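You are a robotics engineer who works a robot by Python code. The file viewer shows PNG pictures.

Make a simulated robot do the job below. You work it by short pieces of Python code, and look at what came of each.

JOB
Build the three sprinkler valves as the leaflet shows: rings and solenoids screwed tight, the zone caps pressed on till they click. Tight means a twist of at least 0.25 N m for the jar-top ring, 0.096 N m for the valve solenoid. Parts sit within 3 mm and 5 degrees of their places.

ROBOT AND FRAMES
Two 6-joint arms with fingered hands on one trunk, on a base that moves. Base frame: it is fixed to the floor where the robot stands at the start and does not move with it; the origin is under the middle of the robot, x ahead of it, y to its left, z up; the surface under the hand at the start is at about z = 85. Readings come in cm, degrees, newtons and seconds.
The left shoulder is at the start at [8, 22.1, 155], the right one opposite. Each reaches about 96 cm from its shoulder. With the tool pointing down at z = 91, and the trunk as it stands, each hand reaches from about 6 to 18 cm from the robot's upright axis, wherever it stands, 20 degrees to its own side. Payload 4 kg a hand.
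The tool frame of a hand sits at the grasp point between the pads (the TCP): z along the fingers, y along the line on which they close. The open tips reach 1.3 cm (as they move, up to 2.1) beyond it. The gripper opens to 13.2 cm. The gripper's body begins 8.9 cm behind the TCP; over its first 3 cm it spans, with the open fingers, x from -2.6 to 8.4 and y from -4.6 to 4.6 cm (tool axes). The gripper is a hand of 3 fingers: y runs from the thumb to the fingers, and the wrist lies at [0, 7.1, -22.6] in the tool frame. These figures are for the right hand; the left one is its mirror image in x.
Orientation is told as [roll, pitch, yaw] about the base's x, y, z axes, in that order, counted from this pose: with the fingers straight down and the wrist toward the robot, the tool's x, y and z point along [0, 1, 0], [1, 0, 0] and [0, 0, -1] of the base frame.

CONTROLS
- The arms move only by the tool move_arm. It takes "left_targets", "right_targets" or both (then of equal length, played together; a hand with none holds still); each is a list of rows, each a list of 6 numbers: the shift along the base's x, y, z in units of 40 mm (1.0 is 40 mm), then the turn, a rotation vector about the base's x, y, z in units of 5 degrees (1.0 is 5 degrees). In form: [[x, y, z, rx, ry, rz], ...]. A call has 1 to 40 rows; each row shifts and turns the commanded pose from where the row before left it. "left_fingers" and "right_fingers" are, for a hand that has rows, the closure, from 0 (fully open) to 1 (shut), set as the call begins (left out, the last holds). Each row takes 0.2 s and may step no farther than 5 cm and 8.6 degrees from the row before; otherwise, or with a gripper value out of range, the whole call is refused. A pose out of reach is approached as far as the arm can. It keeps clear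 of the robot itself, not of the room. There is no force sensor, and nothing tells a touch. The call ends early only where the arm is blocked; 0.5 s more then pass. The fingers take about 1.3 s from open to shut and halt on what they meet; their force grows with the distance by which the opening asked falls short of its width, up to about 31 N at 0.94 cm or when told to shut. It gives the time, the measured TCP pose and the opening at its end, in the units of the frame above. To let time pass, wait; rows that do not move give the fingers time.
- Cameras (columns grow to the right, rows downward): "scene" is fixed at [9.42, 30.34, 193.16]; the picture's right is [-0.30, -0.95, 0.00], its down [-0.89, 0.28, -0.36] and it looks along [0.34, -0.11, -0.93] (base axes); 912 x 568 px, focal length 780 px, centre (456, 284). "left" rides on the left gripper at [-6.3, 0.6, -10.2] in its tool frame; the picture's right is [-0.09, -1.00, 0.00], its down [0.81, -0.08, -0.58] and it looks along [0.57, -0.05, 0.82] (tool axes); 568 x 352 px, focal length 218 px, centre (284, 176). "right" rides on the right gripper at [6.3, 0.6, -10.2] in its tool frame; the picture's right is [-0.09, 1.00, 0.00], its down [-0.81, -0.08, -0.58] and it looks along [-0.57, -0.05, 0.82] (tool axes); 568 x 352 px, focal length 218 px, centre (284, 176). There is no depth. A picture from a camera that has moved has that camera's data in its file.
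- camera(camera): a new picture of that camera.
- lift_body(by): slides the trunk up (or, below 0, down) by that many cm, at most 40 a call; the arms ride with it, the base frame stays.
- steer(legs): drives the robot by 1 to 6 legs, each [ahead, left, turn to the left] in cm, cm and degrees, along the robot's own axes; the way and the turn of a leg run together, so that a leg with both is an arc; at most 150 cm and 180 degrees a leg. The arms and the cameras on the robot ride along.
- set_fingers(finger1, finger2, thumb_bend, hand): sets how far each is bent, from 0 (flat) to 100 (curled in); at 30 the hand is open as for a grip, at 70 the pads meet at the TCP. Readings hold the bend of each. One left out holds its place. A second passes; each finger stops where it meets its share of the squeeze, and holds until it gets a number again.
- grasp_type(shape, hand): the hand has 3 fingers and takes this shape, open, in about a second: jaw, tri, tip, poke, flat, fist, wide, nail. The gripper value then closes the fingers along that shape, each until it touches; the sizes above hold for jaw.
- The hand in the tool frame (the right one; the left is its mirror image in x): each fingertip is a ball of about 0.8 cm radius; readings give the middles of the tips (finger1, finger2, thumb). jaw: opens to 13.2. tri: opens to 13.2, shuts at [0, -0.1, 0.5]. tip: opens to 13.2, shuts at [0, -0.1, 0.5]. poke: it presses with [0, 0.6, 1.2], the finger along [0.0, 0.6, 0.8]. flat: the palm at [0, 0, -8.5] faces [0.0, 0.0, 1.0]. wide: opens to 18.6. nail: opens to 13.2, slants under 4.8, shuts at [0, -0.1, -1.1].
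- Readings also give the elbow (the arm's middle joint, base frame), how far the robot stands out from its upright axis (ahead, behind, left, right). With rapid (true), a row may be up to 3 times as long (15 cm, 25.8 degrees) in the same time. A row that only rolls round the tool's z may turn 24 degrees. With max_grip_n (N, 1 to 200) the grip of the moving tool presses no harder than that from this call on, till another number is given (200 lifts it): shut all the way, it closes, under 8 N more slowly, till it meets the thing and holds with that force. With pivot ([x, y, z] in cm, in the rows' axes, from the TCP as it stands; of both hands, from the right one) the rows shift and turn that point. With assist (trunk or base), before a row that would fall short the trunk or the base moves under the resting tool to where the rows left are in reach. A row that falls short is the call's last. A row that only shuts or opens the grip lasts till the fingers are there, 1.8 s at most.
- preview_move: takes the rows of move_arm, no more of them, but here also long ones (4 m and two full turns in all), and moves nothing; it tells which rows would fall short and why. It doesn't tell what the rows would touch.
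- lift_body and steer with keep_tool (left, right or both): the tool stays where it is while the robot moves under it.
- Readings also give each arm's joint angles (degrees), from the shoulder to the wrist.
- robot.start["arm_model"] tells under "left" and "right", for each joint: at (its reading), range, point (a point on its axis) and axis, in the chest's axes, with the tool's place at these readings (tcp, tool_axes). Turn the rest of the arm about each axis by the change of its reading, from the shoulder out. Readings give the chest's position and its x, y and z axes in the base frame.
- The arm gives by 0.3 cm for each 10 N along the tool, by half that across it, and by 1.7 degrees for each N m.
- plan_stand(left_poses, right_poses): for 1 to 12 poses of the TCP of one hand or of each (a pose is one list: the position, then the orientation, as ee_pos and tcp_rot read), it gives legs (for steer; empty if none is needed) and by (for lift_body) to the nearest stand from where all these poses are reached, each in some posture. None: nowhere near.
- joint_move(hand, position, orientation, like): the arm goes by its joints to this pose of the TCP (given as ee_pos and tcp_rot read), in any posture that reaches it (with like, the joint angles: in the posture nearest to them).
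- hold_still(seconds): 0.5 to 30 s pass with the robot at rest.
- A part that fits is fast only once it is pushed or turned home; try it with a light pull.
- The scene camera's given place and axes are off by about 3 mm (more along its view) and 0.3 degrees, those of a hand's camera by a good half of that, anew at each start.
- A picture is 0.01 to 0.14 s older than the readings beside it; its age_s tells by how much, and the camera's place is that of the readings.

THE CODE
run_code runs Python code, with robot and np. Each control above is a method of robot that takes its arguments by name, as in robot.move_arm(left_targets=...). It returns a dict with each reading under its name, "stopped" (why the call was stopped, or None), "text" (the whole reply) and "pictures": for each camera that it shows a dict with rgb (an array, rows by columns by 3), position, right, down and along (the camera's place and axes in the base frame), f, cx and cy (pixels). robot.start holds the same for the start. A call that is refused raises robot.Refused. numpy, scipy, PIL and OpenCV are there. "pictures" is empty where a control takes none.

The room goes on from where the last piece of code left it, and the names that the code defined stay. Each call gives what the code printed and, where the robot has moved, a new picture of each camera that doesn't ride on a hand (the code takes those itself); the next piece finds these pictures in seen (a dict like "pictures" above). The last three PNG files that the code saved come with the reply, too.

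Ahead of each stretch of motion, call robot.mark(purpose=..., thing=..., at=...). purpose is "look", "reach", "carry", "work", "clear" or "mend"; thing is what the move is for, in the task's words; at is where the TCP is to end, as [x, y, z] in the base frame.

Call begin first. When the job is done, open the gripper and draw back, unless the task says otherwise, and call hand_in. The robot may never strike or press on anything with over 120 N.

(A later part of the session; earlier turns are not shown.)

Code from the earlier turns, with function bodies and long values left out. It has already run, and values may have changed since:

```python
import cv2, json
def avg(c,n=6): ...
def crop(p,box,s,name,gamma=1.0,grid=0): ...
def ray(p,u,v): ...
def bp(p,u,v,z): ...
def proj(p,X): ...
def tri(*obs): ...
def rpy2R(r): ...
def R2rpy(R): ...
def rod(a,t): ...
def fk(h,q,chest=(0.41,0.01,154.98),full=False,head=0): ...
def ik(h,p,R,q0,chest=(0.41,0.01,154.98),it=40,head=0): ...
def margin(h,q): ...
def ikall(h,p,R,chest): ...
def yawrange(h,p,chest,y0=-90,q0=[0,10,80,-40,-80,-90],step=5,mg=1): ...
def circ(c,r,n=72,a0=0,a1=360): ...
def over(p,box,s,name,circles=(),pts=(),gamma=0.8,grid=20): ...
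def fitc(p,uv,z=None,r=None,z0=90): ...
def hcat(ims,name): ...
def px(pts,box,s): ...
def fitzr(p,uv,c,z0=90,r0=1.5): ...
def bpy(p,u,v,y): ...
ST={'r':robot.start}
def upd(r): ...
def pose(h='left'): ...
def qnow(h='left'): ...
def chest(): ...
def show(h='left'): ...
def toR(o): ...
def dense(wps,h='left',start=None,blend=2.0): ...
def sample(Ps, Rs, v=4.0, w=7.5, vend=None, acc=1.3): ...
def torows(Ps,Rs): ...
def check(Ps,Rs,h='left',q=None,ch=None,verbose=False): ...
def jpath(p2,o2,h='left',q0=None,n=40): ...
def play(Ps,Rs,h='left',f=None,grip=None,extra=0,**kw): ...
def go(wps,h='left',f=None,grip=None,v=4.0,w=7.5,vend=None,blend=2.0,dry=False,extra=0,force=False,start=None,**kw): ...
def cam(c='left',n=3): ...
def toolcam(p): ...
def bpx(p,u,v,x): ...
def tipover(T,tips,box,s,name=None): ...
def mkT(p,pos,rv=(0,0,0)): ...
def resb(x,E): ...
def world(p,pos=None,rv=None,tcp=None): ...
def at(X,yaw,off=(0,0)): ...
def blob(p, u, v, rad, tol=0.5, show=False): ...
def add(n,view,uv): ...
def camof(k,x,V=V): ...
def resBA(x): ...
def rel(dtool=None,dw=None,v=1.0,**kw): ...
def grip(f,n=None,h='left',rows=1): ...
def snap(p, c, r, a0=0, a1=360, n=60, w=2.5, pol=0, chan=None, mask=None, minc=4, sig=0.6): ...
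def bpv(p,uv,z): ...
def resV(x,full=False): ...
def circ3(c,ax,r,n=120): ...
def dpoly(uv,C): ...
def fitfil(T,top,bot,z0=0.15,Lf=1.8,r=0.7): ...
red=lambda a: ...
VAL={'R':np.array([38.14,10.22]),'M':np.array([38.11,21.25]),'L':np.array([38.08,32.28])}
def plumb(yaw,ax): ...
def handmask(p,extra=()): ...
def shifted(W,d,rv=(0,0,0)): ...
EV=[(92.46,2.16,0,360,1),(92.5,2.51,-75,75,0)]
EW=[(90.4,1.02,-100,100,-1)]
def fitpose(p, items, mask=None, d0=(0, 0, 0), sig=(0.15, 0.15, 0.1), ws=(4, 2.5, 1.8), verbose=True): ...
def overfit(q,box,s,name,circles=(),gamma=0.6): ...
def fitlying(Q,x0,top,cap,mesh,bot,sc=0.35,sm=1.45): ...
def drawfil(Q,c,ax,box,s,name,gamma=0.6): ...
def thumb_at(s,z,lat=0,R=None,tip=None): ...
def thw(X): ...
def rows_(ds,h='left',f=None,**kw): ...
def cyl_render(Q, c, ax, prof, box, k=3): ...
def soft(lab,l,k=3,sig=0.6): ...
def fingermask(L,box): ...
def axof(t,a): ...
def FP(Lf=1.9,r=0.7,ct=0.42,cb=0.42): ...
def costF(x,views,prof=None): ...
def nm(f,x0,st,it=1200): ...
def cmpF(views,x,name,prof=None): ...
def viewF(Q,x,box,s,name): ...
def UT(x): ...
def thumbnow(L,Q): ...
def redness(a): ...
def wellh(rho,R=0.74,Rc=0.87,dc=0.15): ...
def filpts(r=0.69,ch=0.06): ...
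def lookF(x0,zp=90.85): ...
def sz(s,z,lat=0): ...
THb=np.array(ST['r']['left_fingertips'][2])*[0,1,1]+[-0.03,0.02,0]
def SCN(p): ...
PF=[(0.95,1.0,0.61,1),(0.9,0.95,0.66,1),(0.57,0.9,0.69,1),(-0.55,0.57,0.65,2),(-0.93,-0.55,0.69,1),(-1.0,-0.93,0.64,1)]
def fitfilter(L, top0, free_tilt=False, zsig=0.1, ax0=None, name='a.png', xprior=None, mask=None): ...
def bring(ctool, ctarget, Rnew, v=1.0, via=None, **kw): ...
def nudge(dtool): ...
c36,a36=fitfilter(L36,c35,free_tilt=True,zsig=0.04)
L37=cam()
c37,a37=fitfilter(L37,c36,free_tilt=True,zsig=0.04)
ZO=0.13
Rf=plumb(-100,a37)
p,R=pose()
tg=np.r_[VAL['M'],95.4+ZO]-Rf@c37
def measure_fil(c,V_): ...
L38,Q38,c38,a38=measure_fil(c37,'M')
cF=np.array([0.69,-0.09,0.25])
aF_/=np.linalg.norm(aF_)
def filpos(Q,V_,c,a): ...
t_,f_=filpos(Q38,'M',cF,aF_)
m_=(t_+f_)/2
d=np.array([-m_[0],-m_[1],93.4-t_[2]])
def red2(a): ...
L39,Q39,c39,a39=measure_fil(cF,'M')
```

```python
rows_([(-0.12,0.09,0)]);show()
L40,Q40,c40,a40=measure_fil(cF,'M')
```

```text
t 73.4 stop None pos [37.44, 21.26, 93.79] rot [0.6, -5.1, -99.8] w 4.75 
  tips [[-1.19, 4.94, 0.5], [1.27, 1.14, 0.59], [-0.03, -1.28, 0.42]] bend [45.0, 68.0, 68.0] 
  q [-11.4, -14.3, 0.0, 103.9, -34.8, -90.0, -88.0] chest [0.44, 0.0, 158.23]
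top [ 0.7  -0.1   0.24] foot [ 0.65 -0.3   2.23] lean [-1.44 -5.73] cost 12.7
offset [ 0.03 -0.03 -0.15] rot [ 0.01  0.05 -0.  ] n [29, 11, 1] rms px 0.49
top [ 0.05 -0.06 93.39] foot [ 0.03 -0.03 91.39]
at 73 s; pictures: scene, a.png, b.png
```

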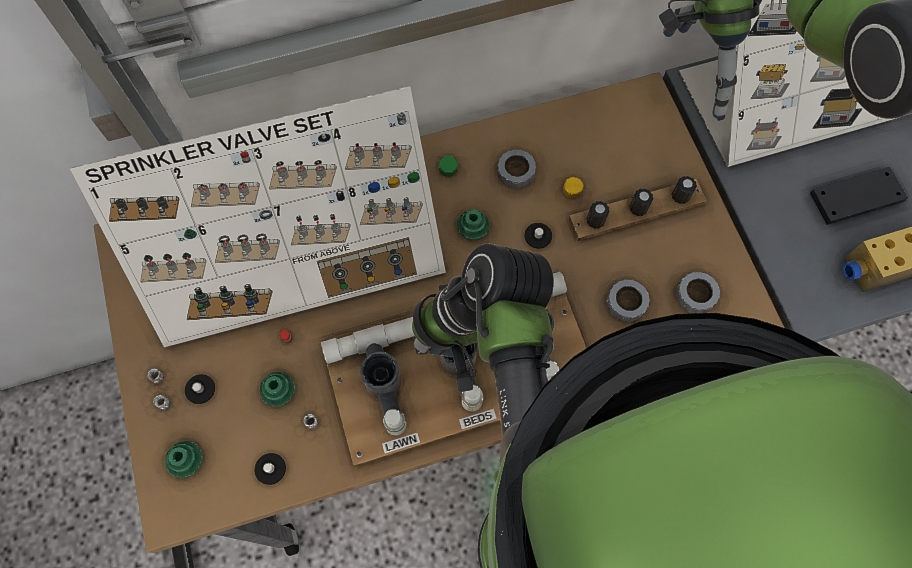

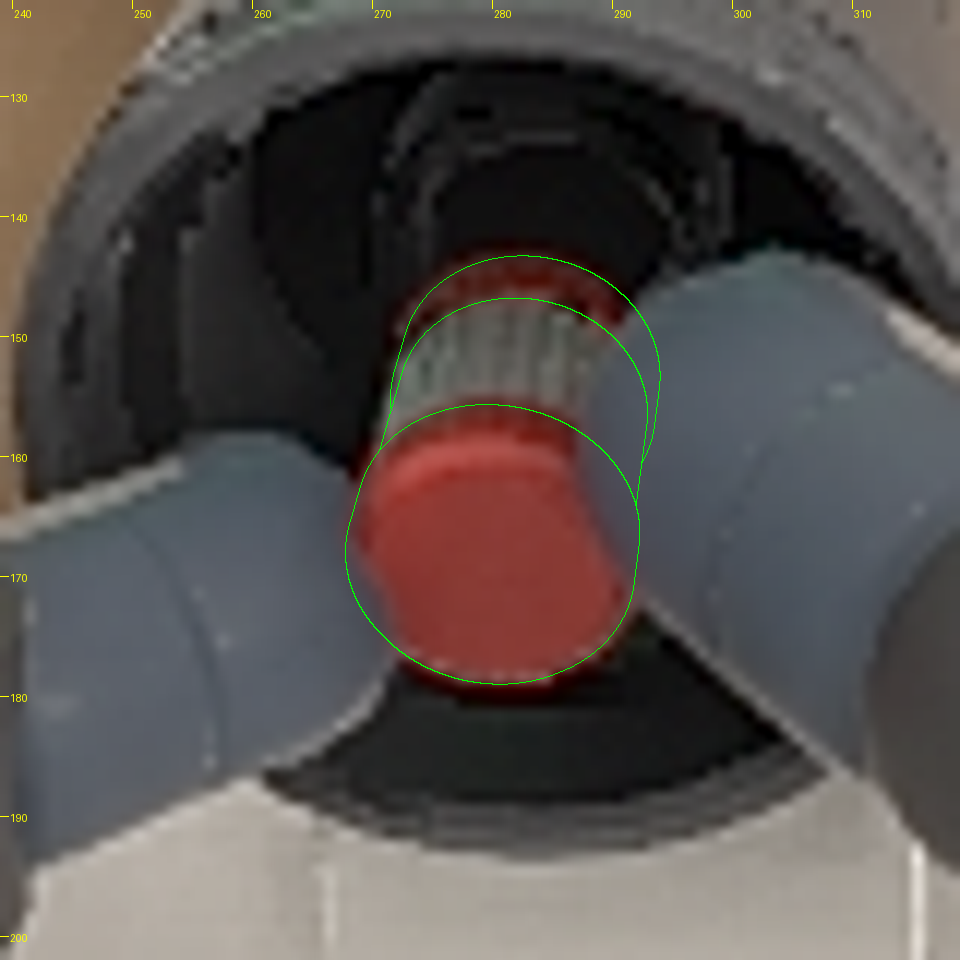

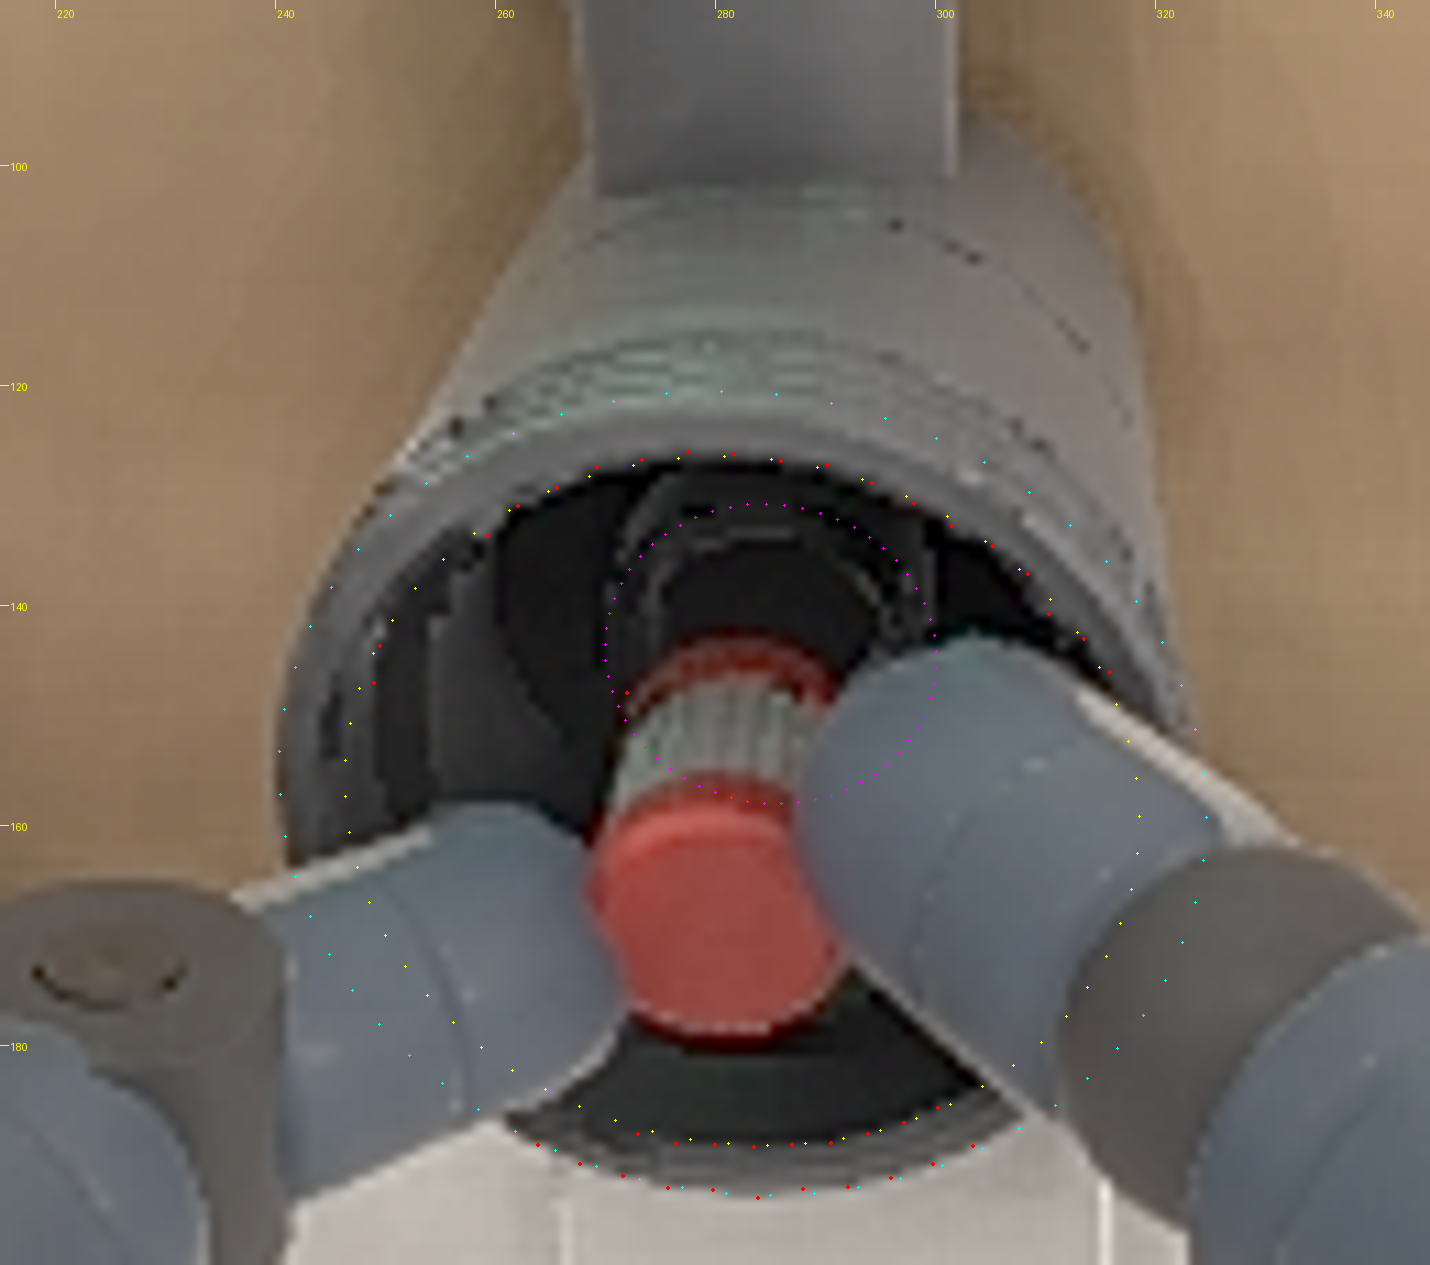

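```python
def redcount(L,box=(272,166,288,177)):
    return float(red2(L['rgb'][box[1]:box[3],box[0]:box[2]]).mean())
def ease(bs):
    ims=[]
    for b in bs:
        upd(robot.set_fingers(finger2=b,thumb_bend=b,hand='left'));L=cam(n=2)
        print(b,ST['r']['left_fingertips'][1:],redcount(L));ims.append(crop(L,(250,120,315,190),7,None,0.6))
        if redcount(L)<0.12:break
    hcat(ims,'a.png');return L
L41=ease([68.0,67.4,66.8,66.2,65.6])
crop(L41,(215,85,345,200),11,'b.png',0.6)
```

```text
68.0 [[1.16, 1.27, 0.53], [-0.01, -1.15, 0.51]] 0.3445057886453516
67.4 [[1.24, 1.35, 0.65], [0.01, -1.29, 0.52]] -0.0022253609180627808
at 76 s; pictures: scene, a.png, b.png
```

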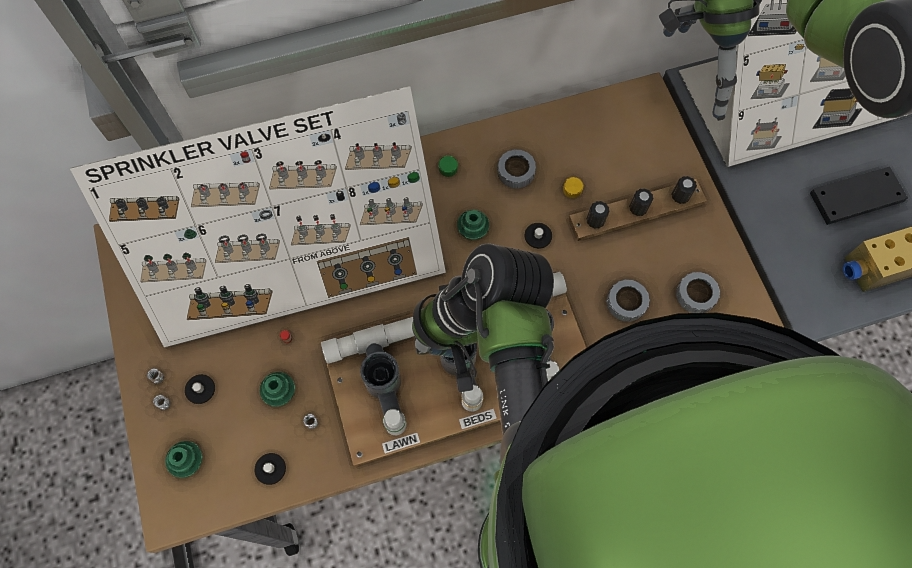

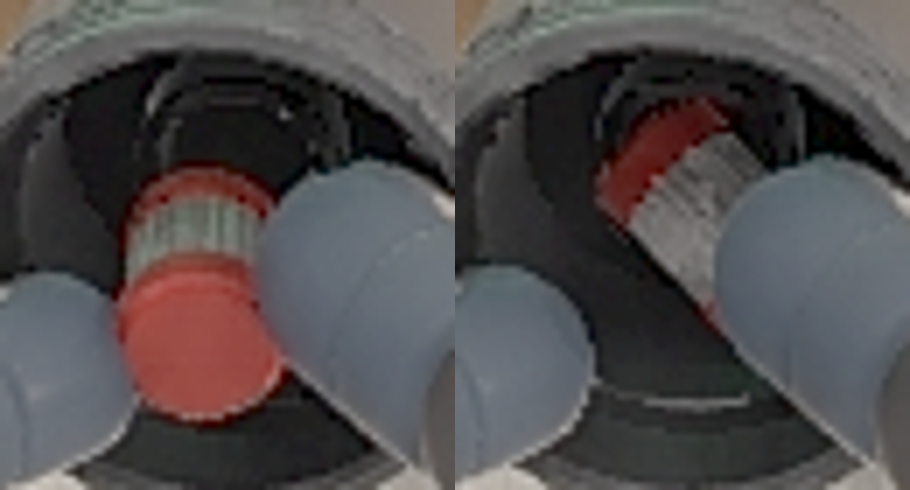

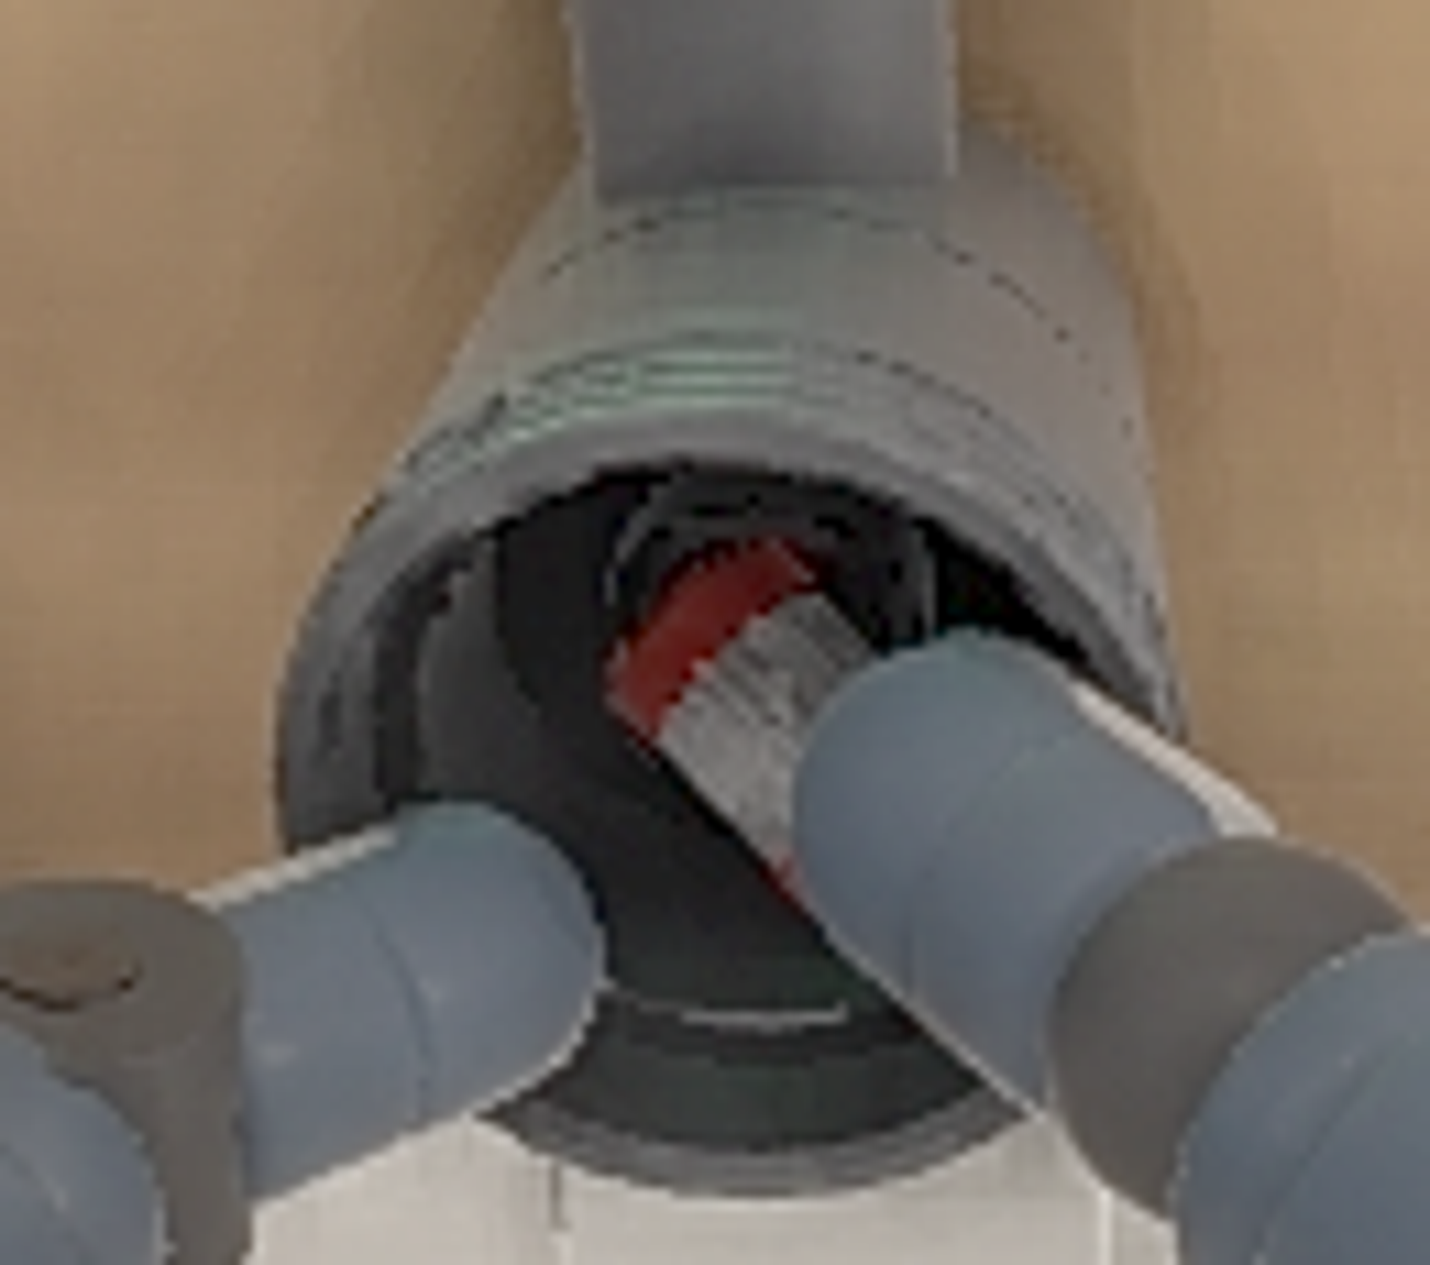

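```python
VK='M';VR=np.r_[VAL[VK],0]
def redness(a):
    a=a.astype(float);return np.clip(((a[...,0]-(a[...,1]+a[...,2])/2)/(a.sum(2)/3+25)-0.15)/0.45,0,1)
def fitF(L,Q,x0,zp=90.85,starts=(0,-0.35,-0.7)):
    u,v=proj(Q,VR+[0,0,90.9]);box=(int(u-27),int(v-23),int(u+27),int(v+27))
    hm=handmask(L)[box[1]:box[3],box[0]:box[2]];hm=cv2.erode(hm.astype(np.uint8),np.ones((5,5),np.uint8))>0
    U,V2=np.meshgrid(np.arange(box[0],box[2])+.5,np.arange(box[1],box[3])+.5)
    X=bpv(Q,np.stack([U.ravel(),V2.ravel()],1),92.46);ins=(np.hypot(X[:,0]-VR[0],X[:,1]-VR[1])<2.1).reshape(U.shape)
    a=Q['rgb'][box[1]:box[3],box[0]:box[2]];R_=redness(a);ok=~(hm|fingermask(Q,box))&ins
    def cost(x):
        lab,_=cyl_render(Q,x[:3],axof(x[3],x[4]),PF,box);return (((soft(lab,1)-R_)*ok)**2).sum()+((x[2]-zp)/0.06)**2
    best=None
    for dt in starts:
        s=nm(cost,np.array(x0[:5])+[0,0,0,dt,0],[.06,.06,.06,.1,.1],400)
        if best is None or s.fun<best.fun:best=s
    x=best.x;print('cost',round(best.fun,1),'centre',x[:3]-VR,'tilt,az',np.degrees(x[3:5]))
    viewF(Q,x,(int(u-60),int(v-45),int(u+60),int(v+55)),12,'a.png');return x
def lookF(x0,zp=90.85):
    global THb
    L=cam(n=4);Q=fitpose(L,[(VAL[VK],EV)],handmask(L))
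    THb=L['tips'][2]*[0,1,0]+[-0.02,0.03,0.42];print('thumb',thumbnow(L,Q))
    return L,Q,fitF(L,Q,x0,zp)
Q41=fitpose(L41,[(VAL[VK],EV)],handmask(L41))
x41=fitF(L41,Q41,[VR[0]+.25,VR[1]+.2,90.9,1.1,0.7],starts=(0,))
azf=x41[4];sdir=np.array([np.cos(azf),np.sin(azf),0])
Rh=plumb(np.degrees(azf)-180,[0,-np.tan(np.radians(7)),1])
tg=VR+sz(-0.95,94.2+ZO)-Rh@np.array([0,-4.5,0.42]);print(tg,ik('left',tg,Rh,qnow(),chest()))
```

```text
offset [ 0.06  0.01 -0.21] rot [0.02 0.03 0.  ] n [33, 12] rms px 0.46
cost 3.9 centre [ 0.27  0.26 90.85] tilt,az [61.43 50.02]
[34.66 17.14 95.3 ] (array([ -18.92,  -19.61,  110.8 ,  -31.1 ,  -79.73, -108.52]), np.float64(1.556126748197904e-05))
at 76 s; pictures: a.png
```

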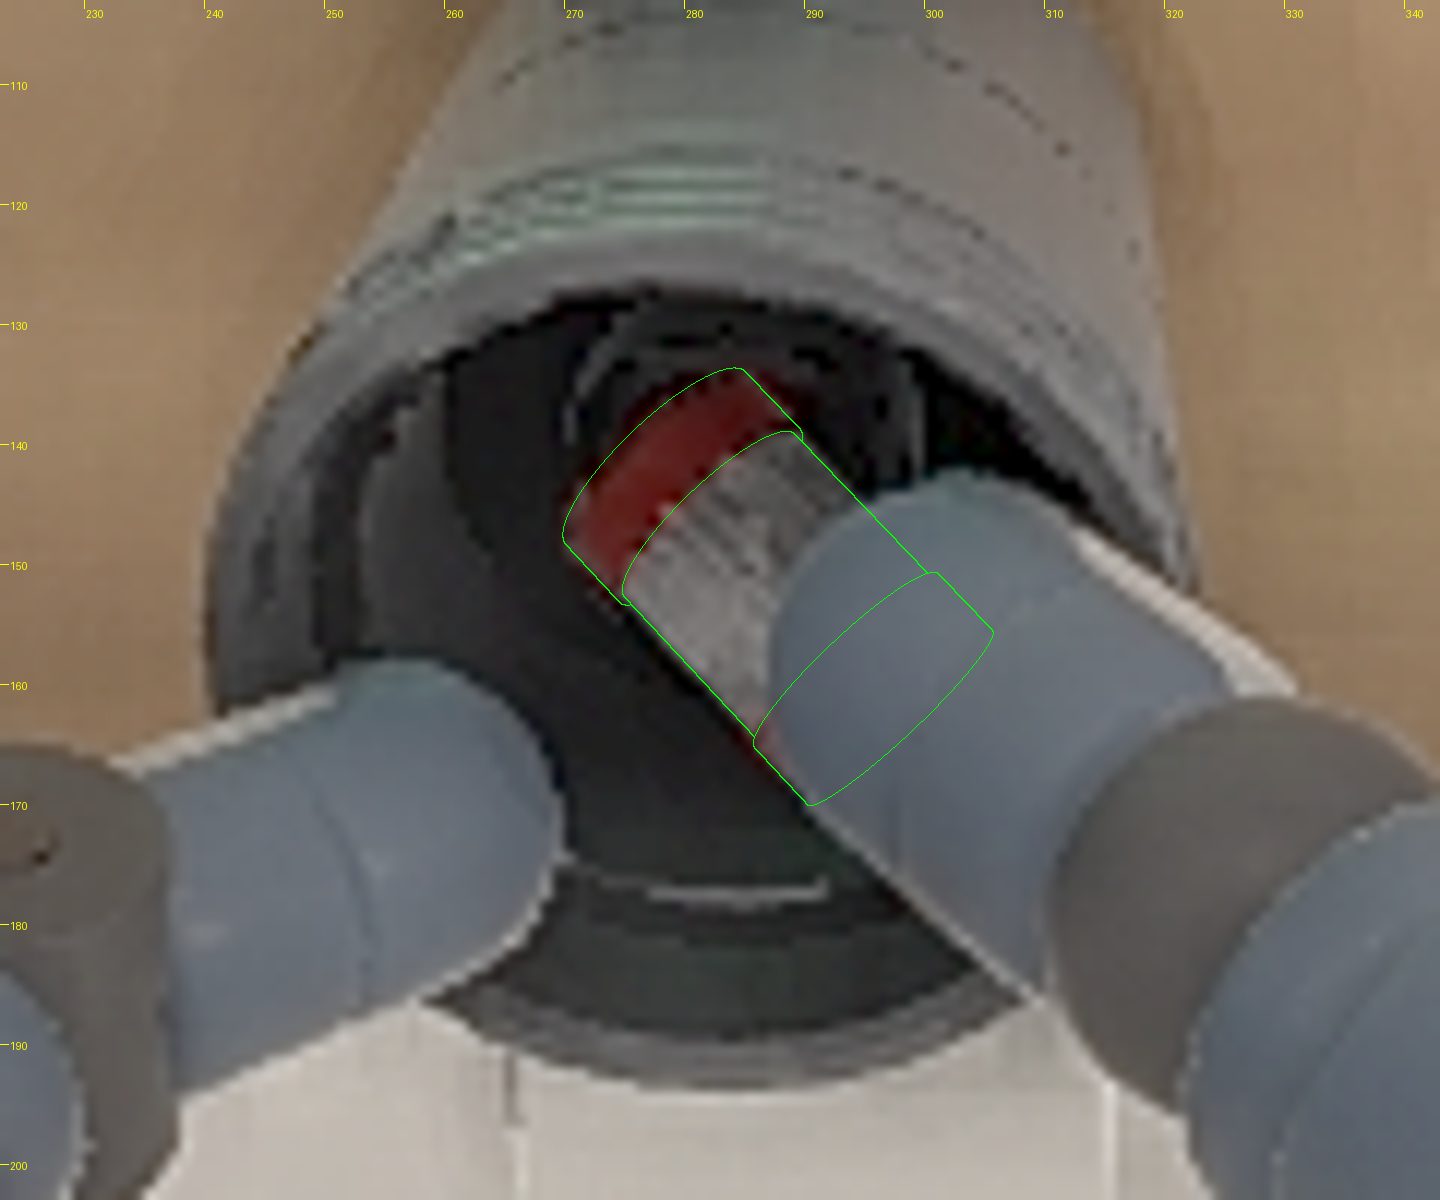

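```python
robot.mark(purpose='mend',thing='filter screen lying tilted in the middle valve',at=[34.7,17.1,92.8])
p,R=pose()
go([(p+[0,0,1.8],R),(tg+[0,0,0.6],Rh)],v=1.5,w=6,blend=0.8)
upd(robot.set_fingers(finger1=54,finger2=54,thumb_bend=48,hand='left'));show()
L42,Q42,x42=lookF(x41)
```

```text
t 78.7 stop None pos [34.59, 17.4, 95.91] rot [0.1, -7.0, -129.8] w 6.61 
  tips [[-1.2, 3.46, 0.67], [1.16, 3.39, 0.55], [0.03, -4.56, 0.42]] bend [54.0, 54.0, 48.0] 
  q [-18.9, -20.3, 0.0, 112.4, -31.1, -80.5, -108.8] chest [0.42, 0.0, 158.23]
offset [-0.   -0.08 -0.09] rot [ 0.01  0.04 -0.01] n [41, 12] rms px 0.36
thumb [-0.7  -0.5  94.85]
cost 12.7 centre [ 0.23  0.28 90.85] tilt,az [59.17 52.03]
at 79 s; pictures: scene, a.png
```

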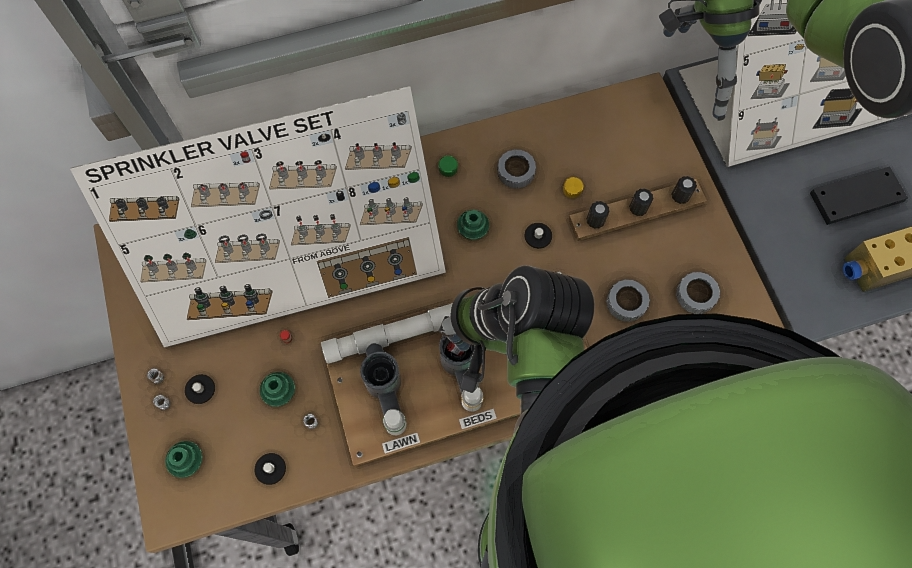

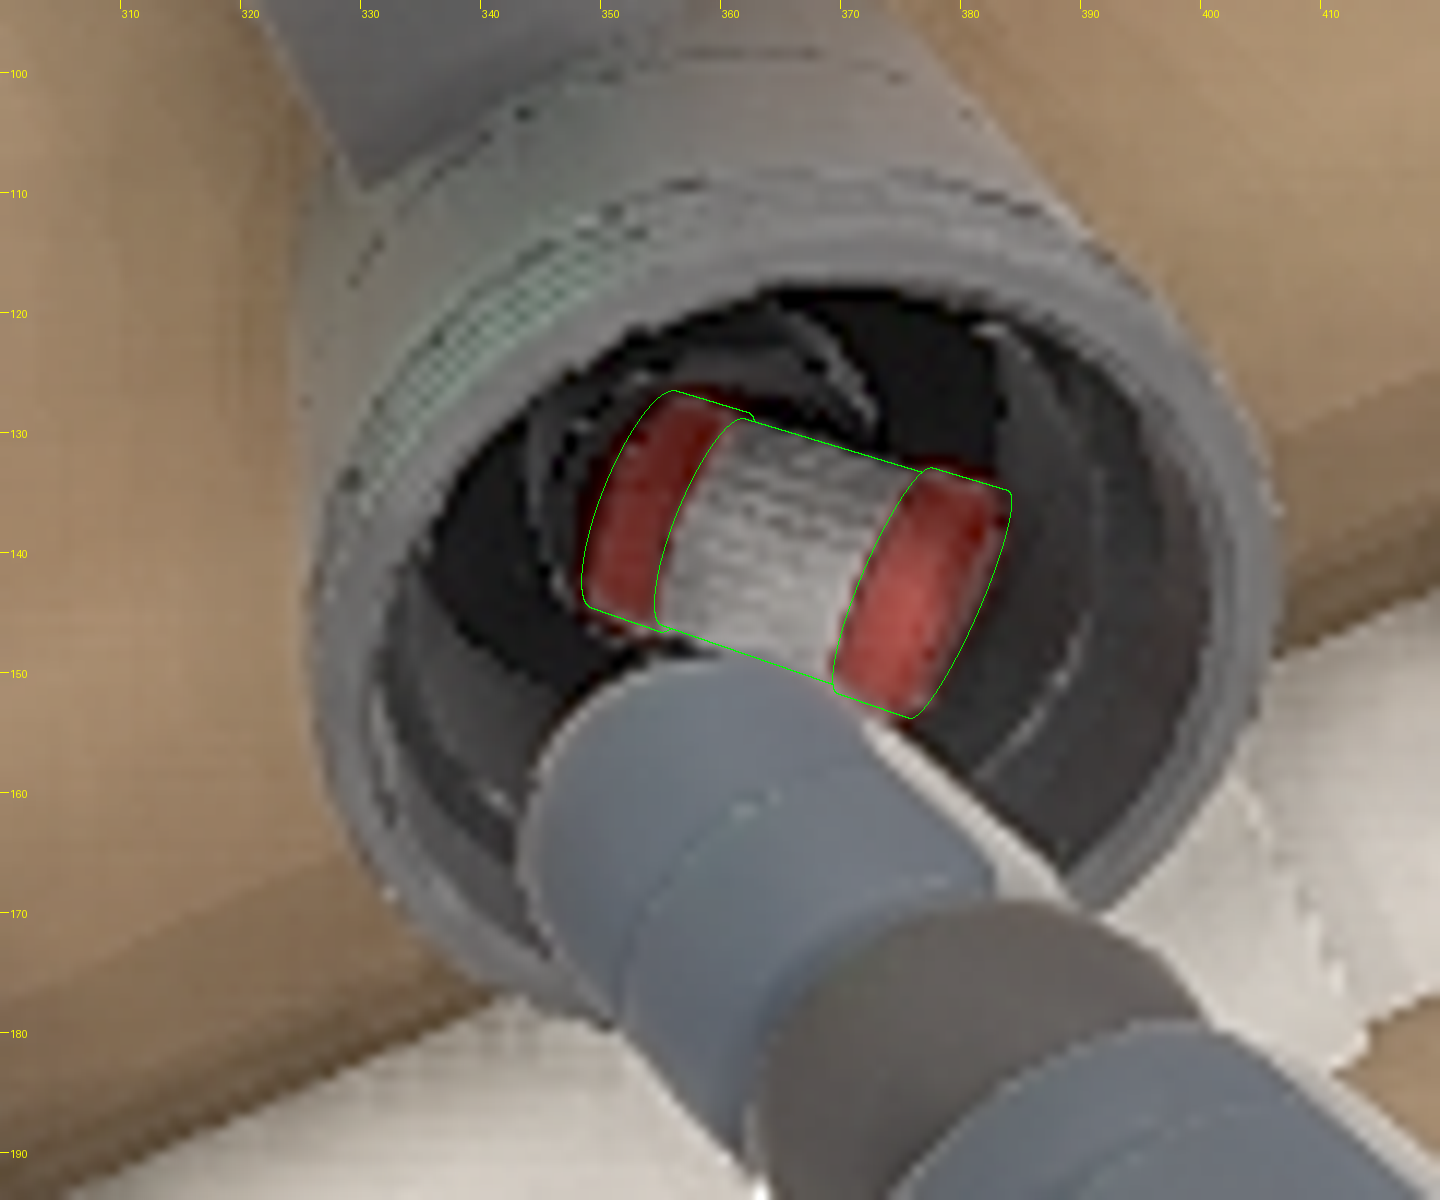

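```python
azf=np.radians(51);sdir=np.array([np.cos(azf),np.sin(azf),0])
th=thumbnow(L42,Q42)
W_=[th,sz(-0.96,94.3),sz(-1.0,93.5),sz(-1.0,92.8),sz(-1.0,92.3),sz(-1.0,92.05),sz(-1.0,91.88),sz(-1.0,91.75),sz(-1.0,91.65)]
rows_(np.diff(W_,axis=0));show()
L43,Q43,x43=lookF(x42)
```

```text
t 80.6 stop None pos [34.67, 17.02, 92.79] rot [0.1, -7.0, -129.7] w 6.59 
  tips [[-1.2, 3.46, 0.67], [1.16, 3.39, 0.55], [0.03, -4.56, 0.42]] bend [54.0, 54.0, 48.0] 
  q [-19.4, -19.5, 0.0, 106.5, -31.7, -76.4, -105.6] chest [0.41, -0.02, 158.23]
offset [-0.    0.04 -0.15] rot [-0.01  0.02  0.01] n [32, 11] rms px 0.35
thumb [-0.62 -0.76 91.67]
cost 14.0 centre [ 0.27  0.34 90.85] tilt,az [34.59 58.81]
at 81 s; pictures: scene, a.png
```

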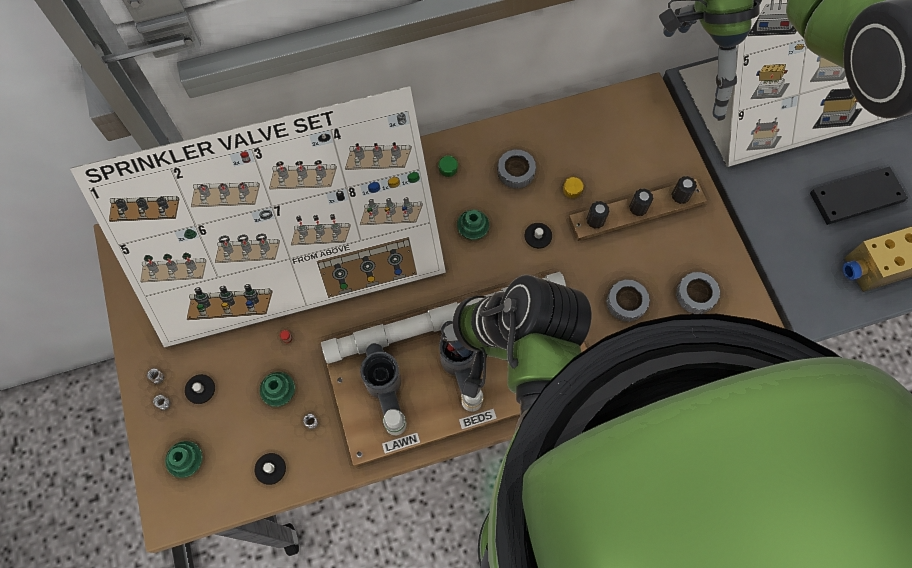

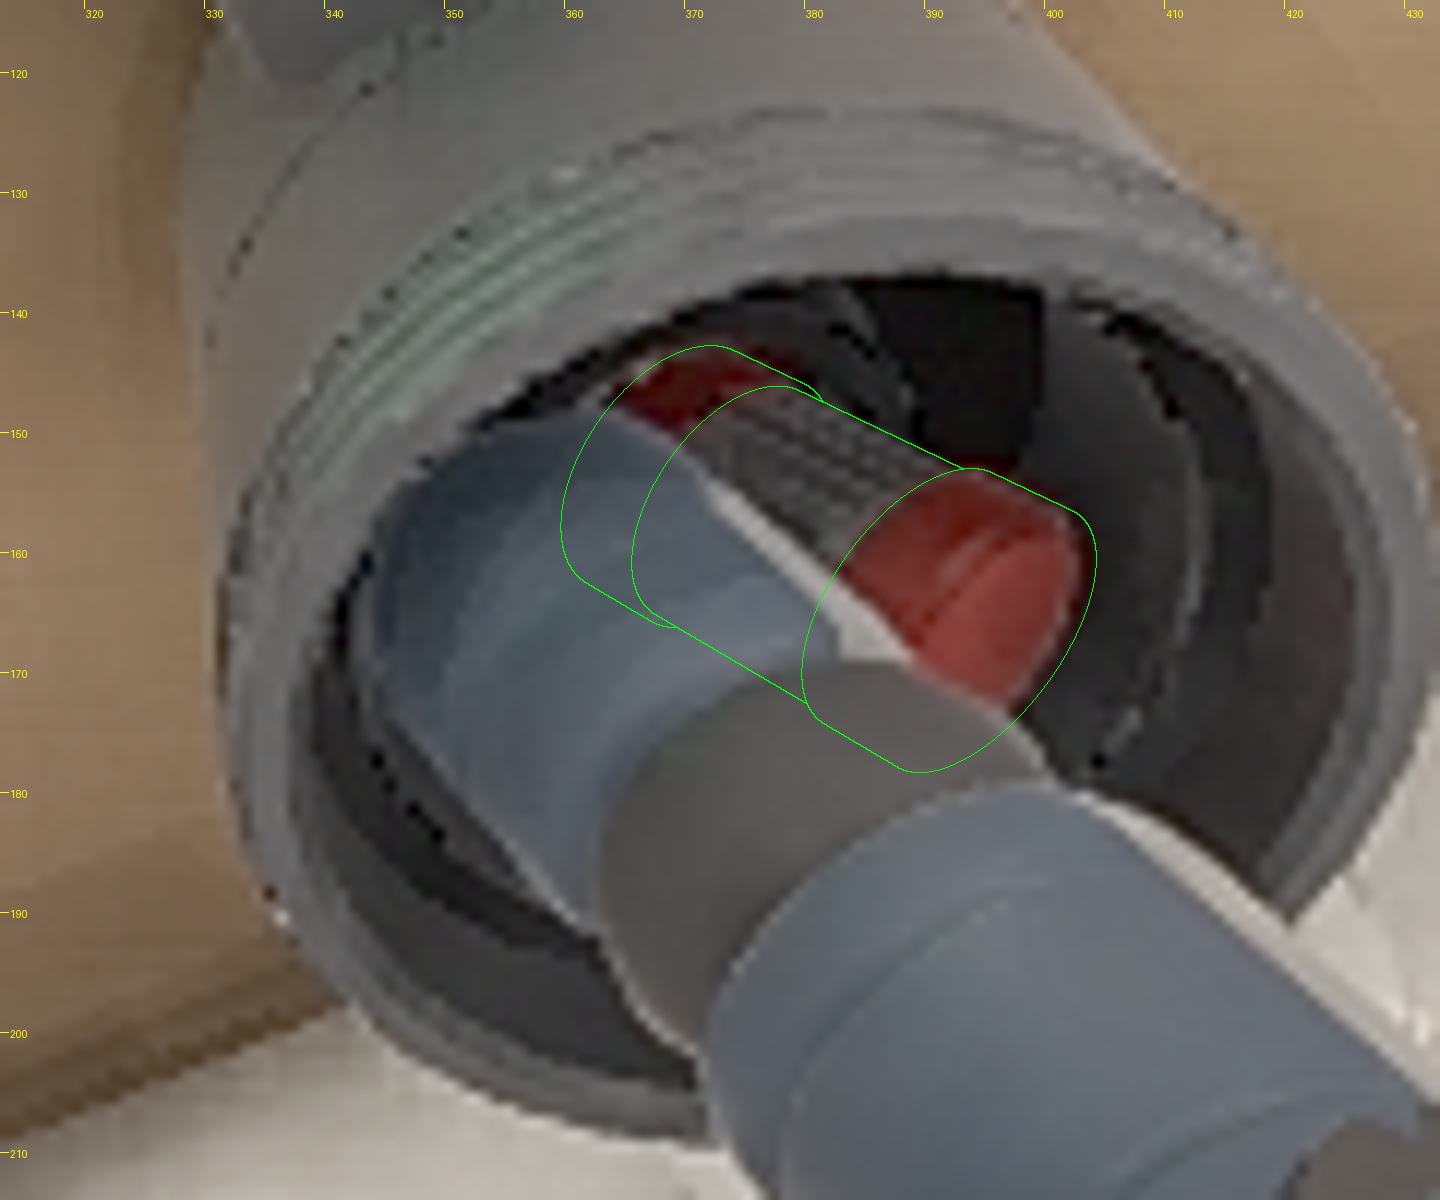

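```python
rows_([(0,0,0.06),(0,0,0.08),(0,0,0.1),(0,0,0.16),(0,0,0.3),(0,0,0.7),(0,0,1.0),(0,0,0.6)])
Rt=toR(-125);tg=VR+sz(0.6,94.2+ZO)-Rt@np.array([-0.03,-7.47,0.42]);print(tg)
upd(robot.set_fingers(finger1=18,finger2=18,thumb_bend=30,hand='left'))
go([(tg,Rt)],v=1.2,w=5);show()
L44,Q44,x44=lookF(x43);print(UT(x44))
```

```text
[34.23 15.58 94.75]
t 85.3 stop None pos [34.43, 15.59, 94.77] rot [-0.1, -0.1, -125.3] w 14.75 
  tips [[-1.23, 8.66, -0.1], [1.28, 8.75, -0.04], [0.03, -7.52, 0.37]] bend [18.0, 18.0, 29.0] 
  q [-29.2, -19.4, 0.0, 108.7, -39.9, -85.5, -94.2] chest [0.43, -0.01, 158.23]
offset [-0.01 -0.01 -0.1 ] rot [ 0.02  0.05 -0.  ] n [46, 16] rms px 0.33
thumb [ 0.61  0.45 94.23]
cost 15.2 centre [ 0.16  0.33 90.88] tilt,az [41.13 66.26]
[ 0.22  0.45 92.09]
at 85 s; pictures: scene, a.png
```

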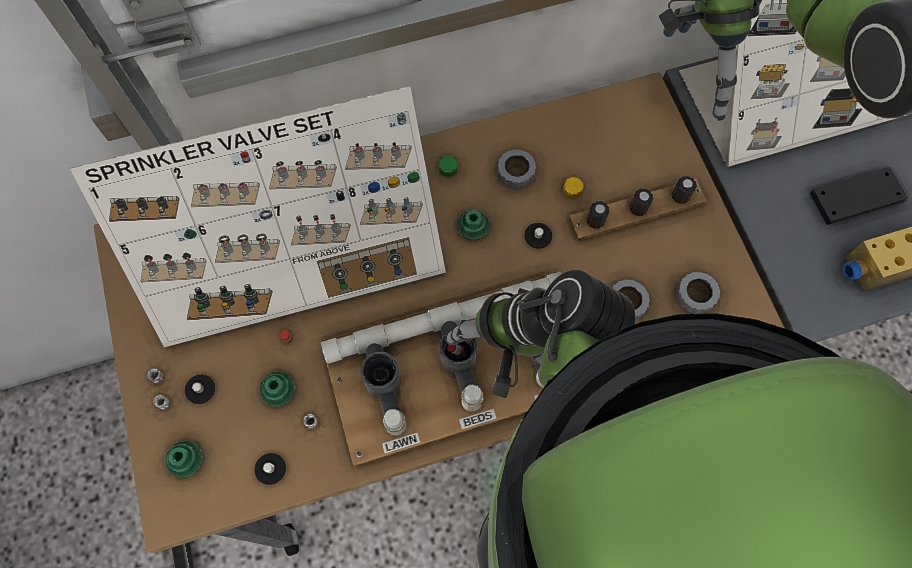

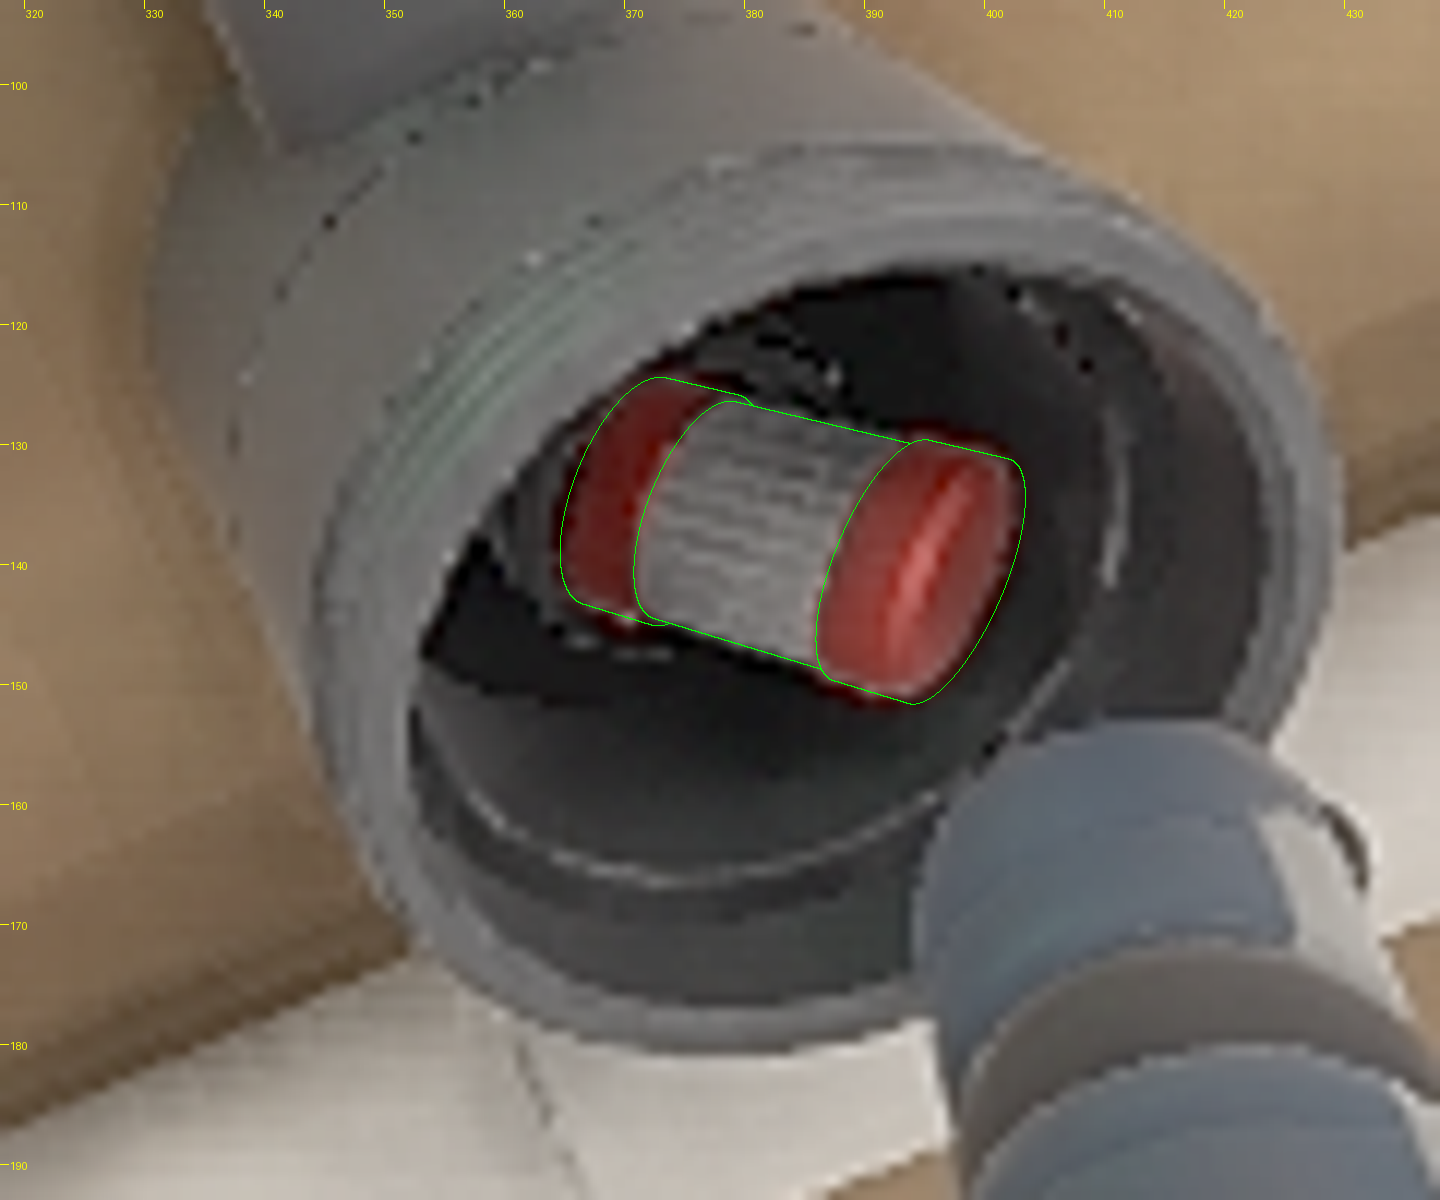

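```python
azf=np.radians(65);sdir=np.array([np.cos(azf),np.sin(azf),0])
th=thumbnow(L44,Q44)
W_=[th,sz(0.85,93.6),sz(0.96,93.0),sz(0.96,92.7),sz(0.94,92.5),sz(0.79,92.53),sz(0.62,92.58),sz(0.46,92.62),sz(0.3,92.65)]
rows_(np.diff(W_,axis=0));show()
L45,Q45,x45=lookF(x44,90.9);print(UT(x45))
```

```text
t 87.3 stop None pos [33.83, 15.35, 93.18] rot [-0.1, -0.1, -125.3] w 14.67 
  tips [[-1.23, 8.66, -0.1], [1.28, 8.75, -0.04], [-0.02, -7.51, 0.55]] bend [18.0, 18.0, 26.0] 
  q [-30.1, -19.6, 0.0, 106.2, -40.1, -84.1, -91.6] chest [0.42, -0.01, 158.23]
offset [ 0.02  0.04 -0.12] rot [0.06 0.04 0.01] n [36, 12] rms px 0.39
thumb [ 0.04  0.27 92.62]
cost 3.3 centre [ 0.6   0.38 90.91] tilt,az [113.51  33.13]
[ 1.59  1.03 91.14]
at 87 s; pictures: scene, a.png
```

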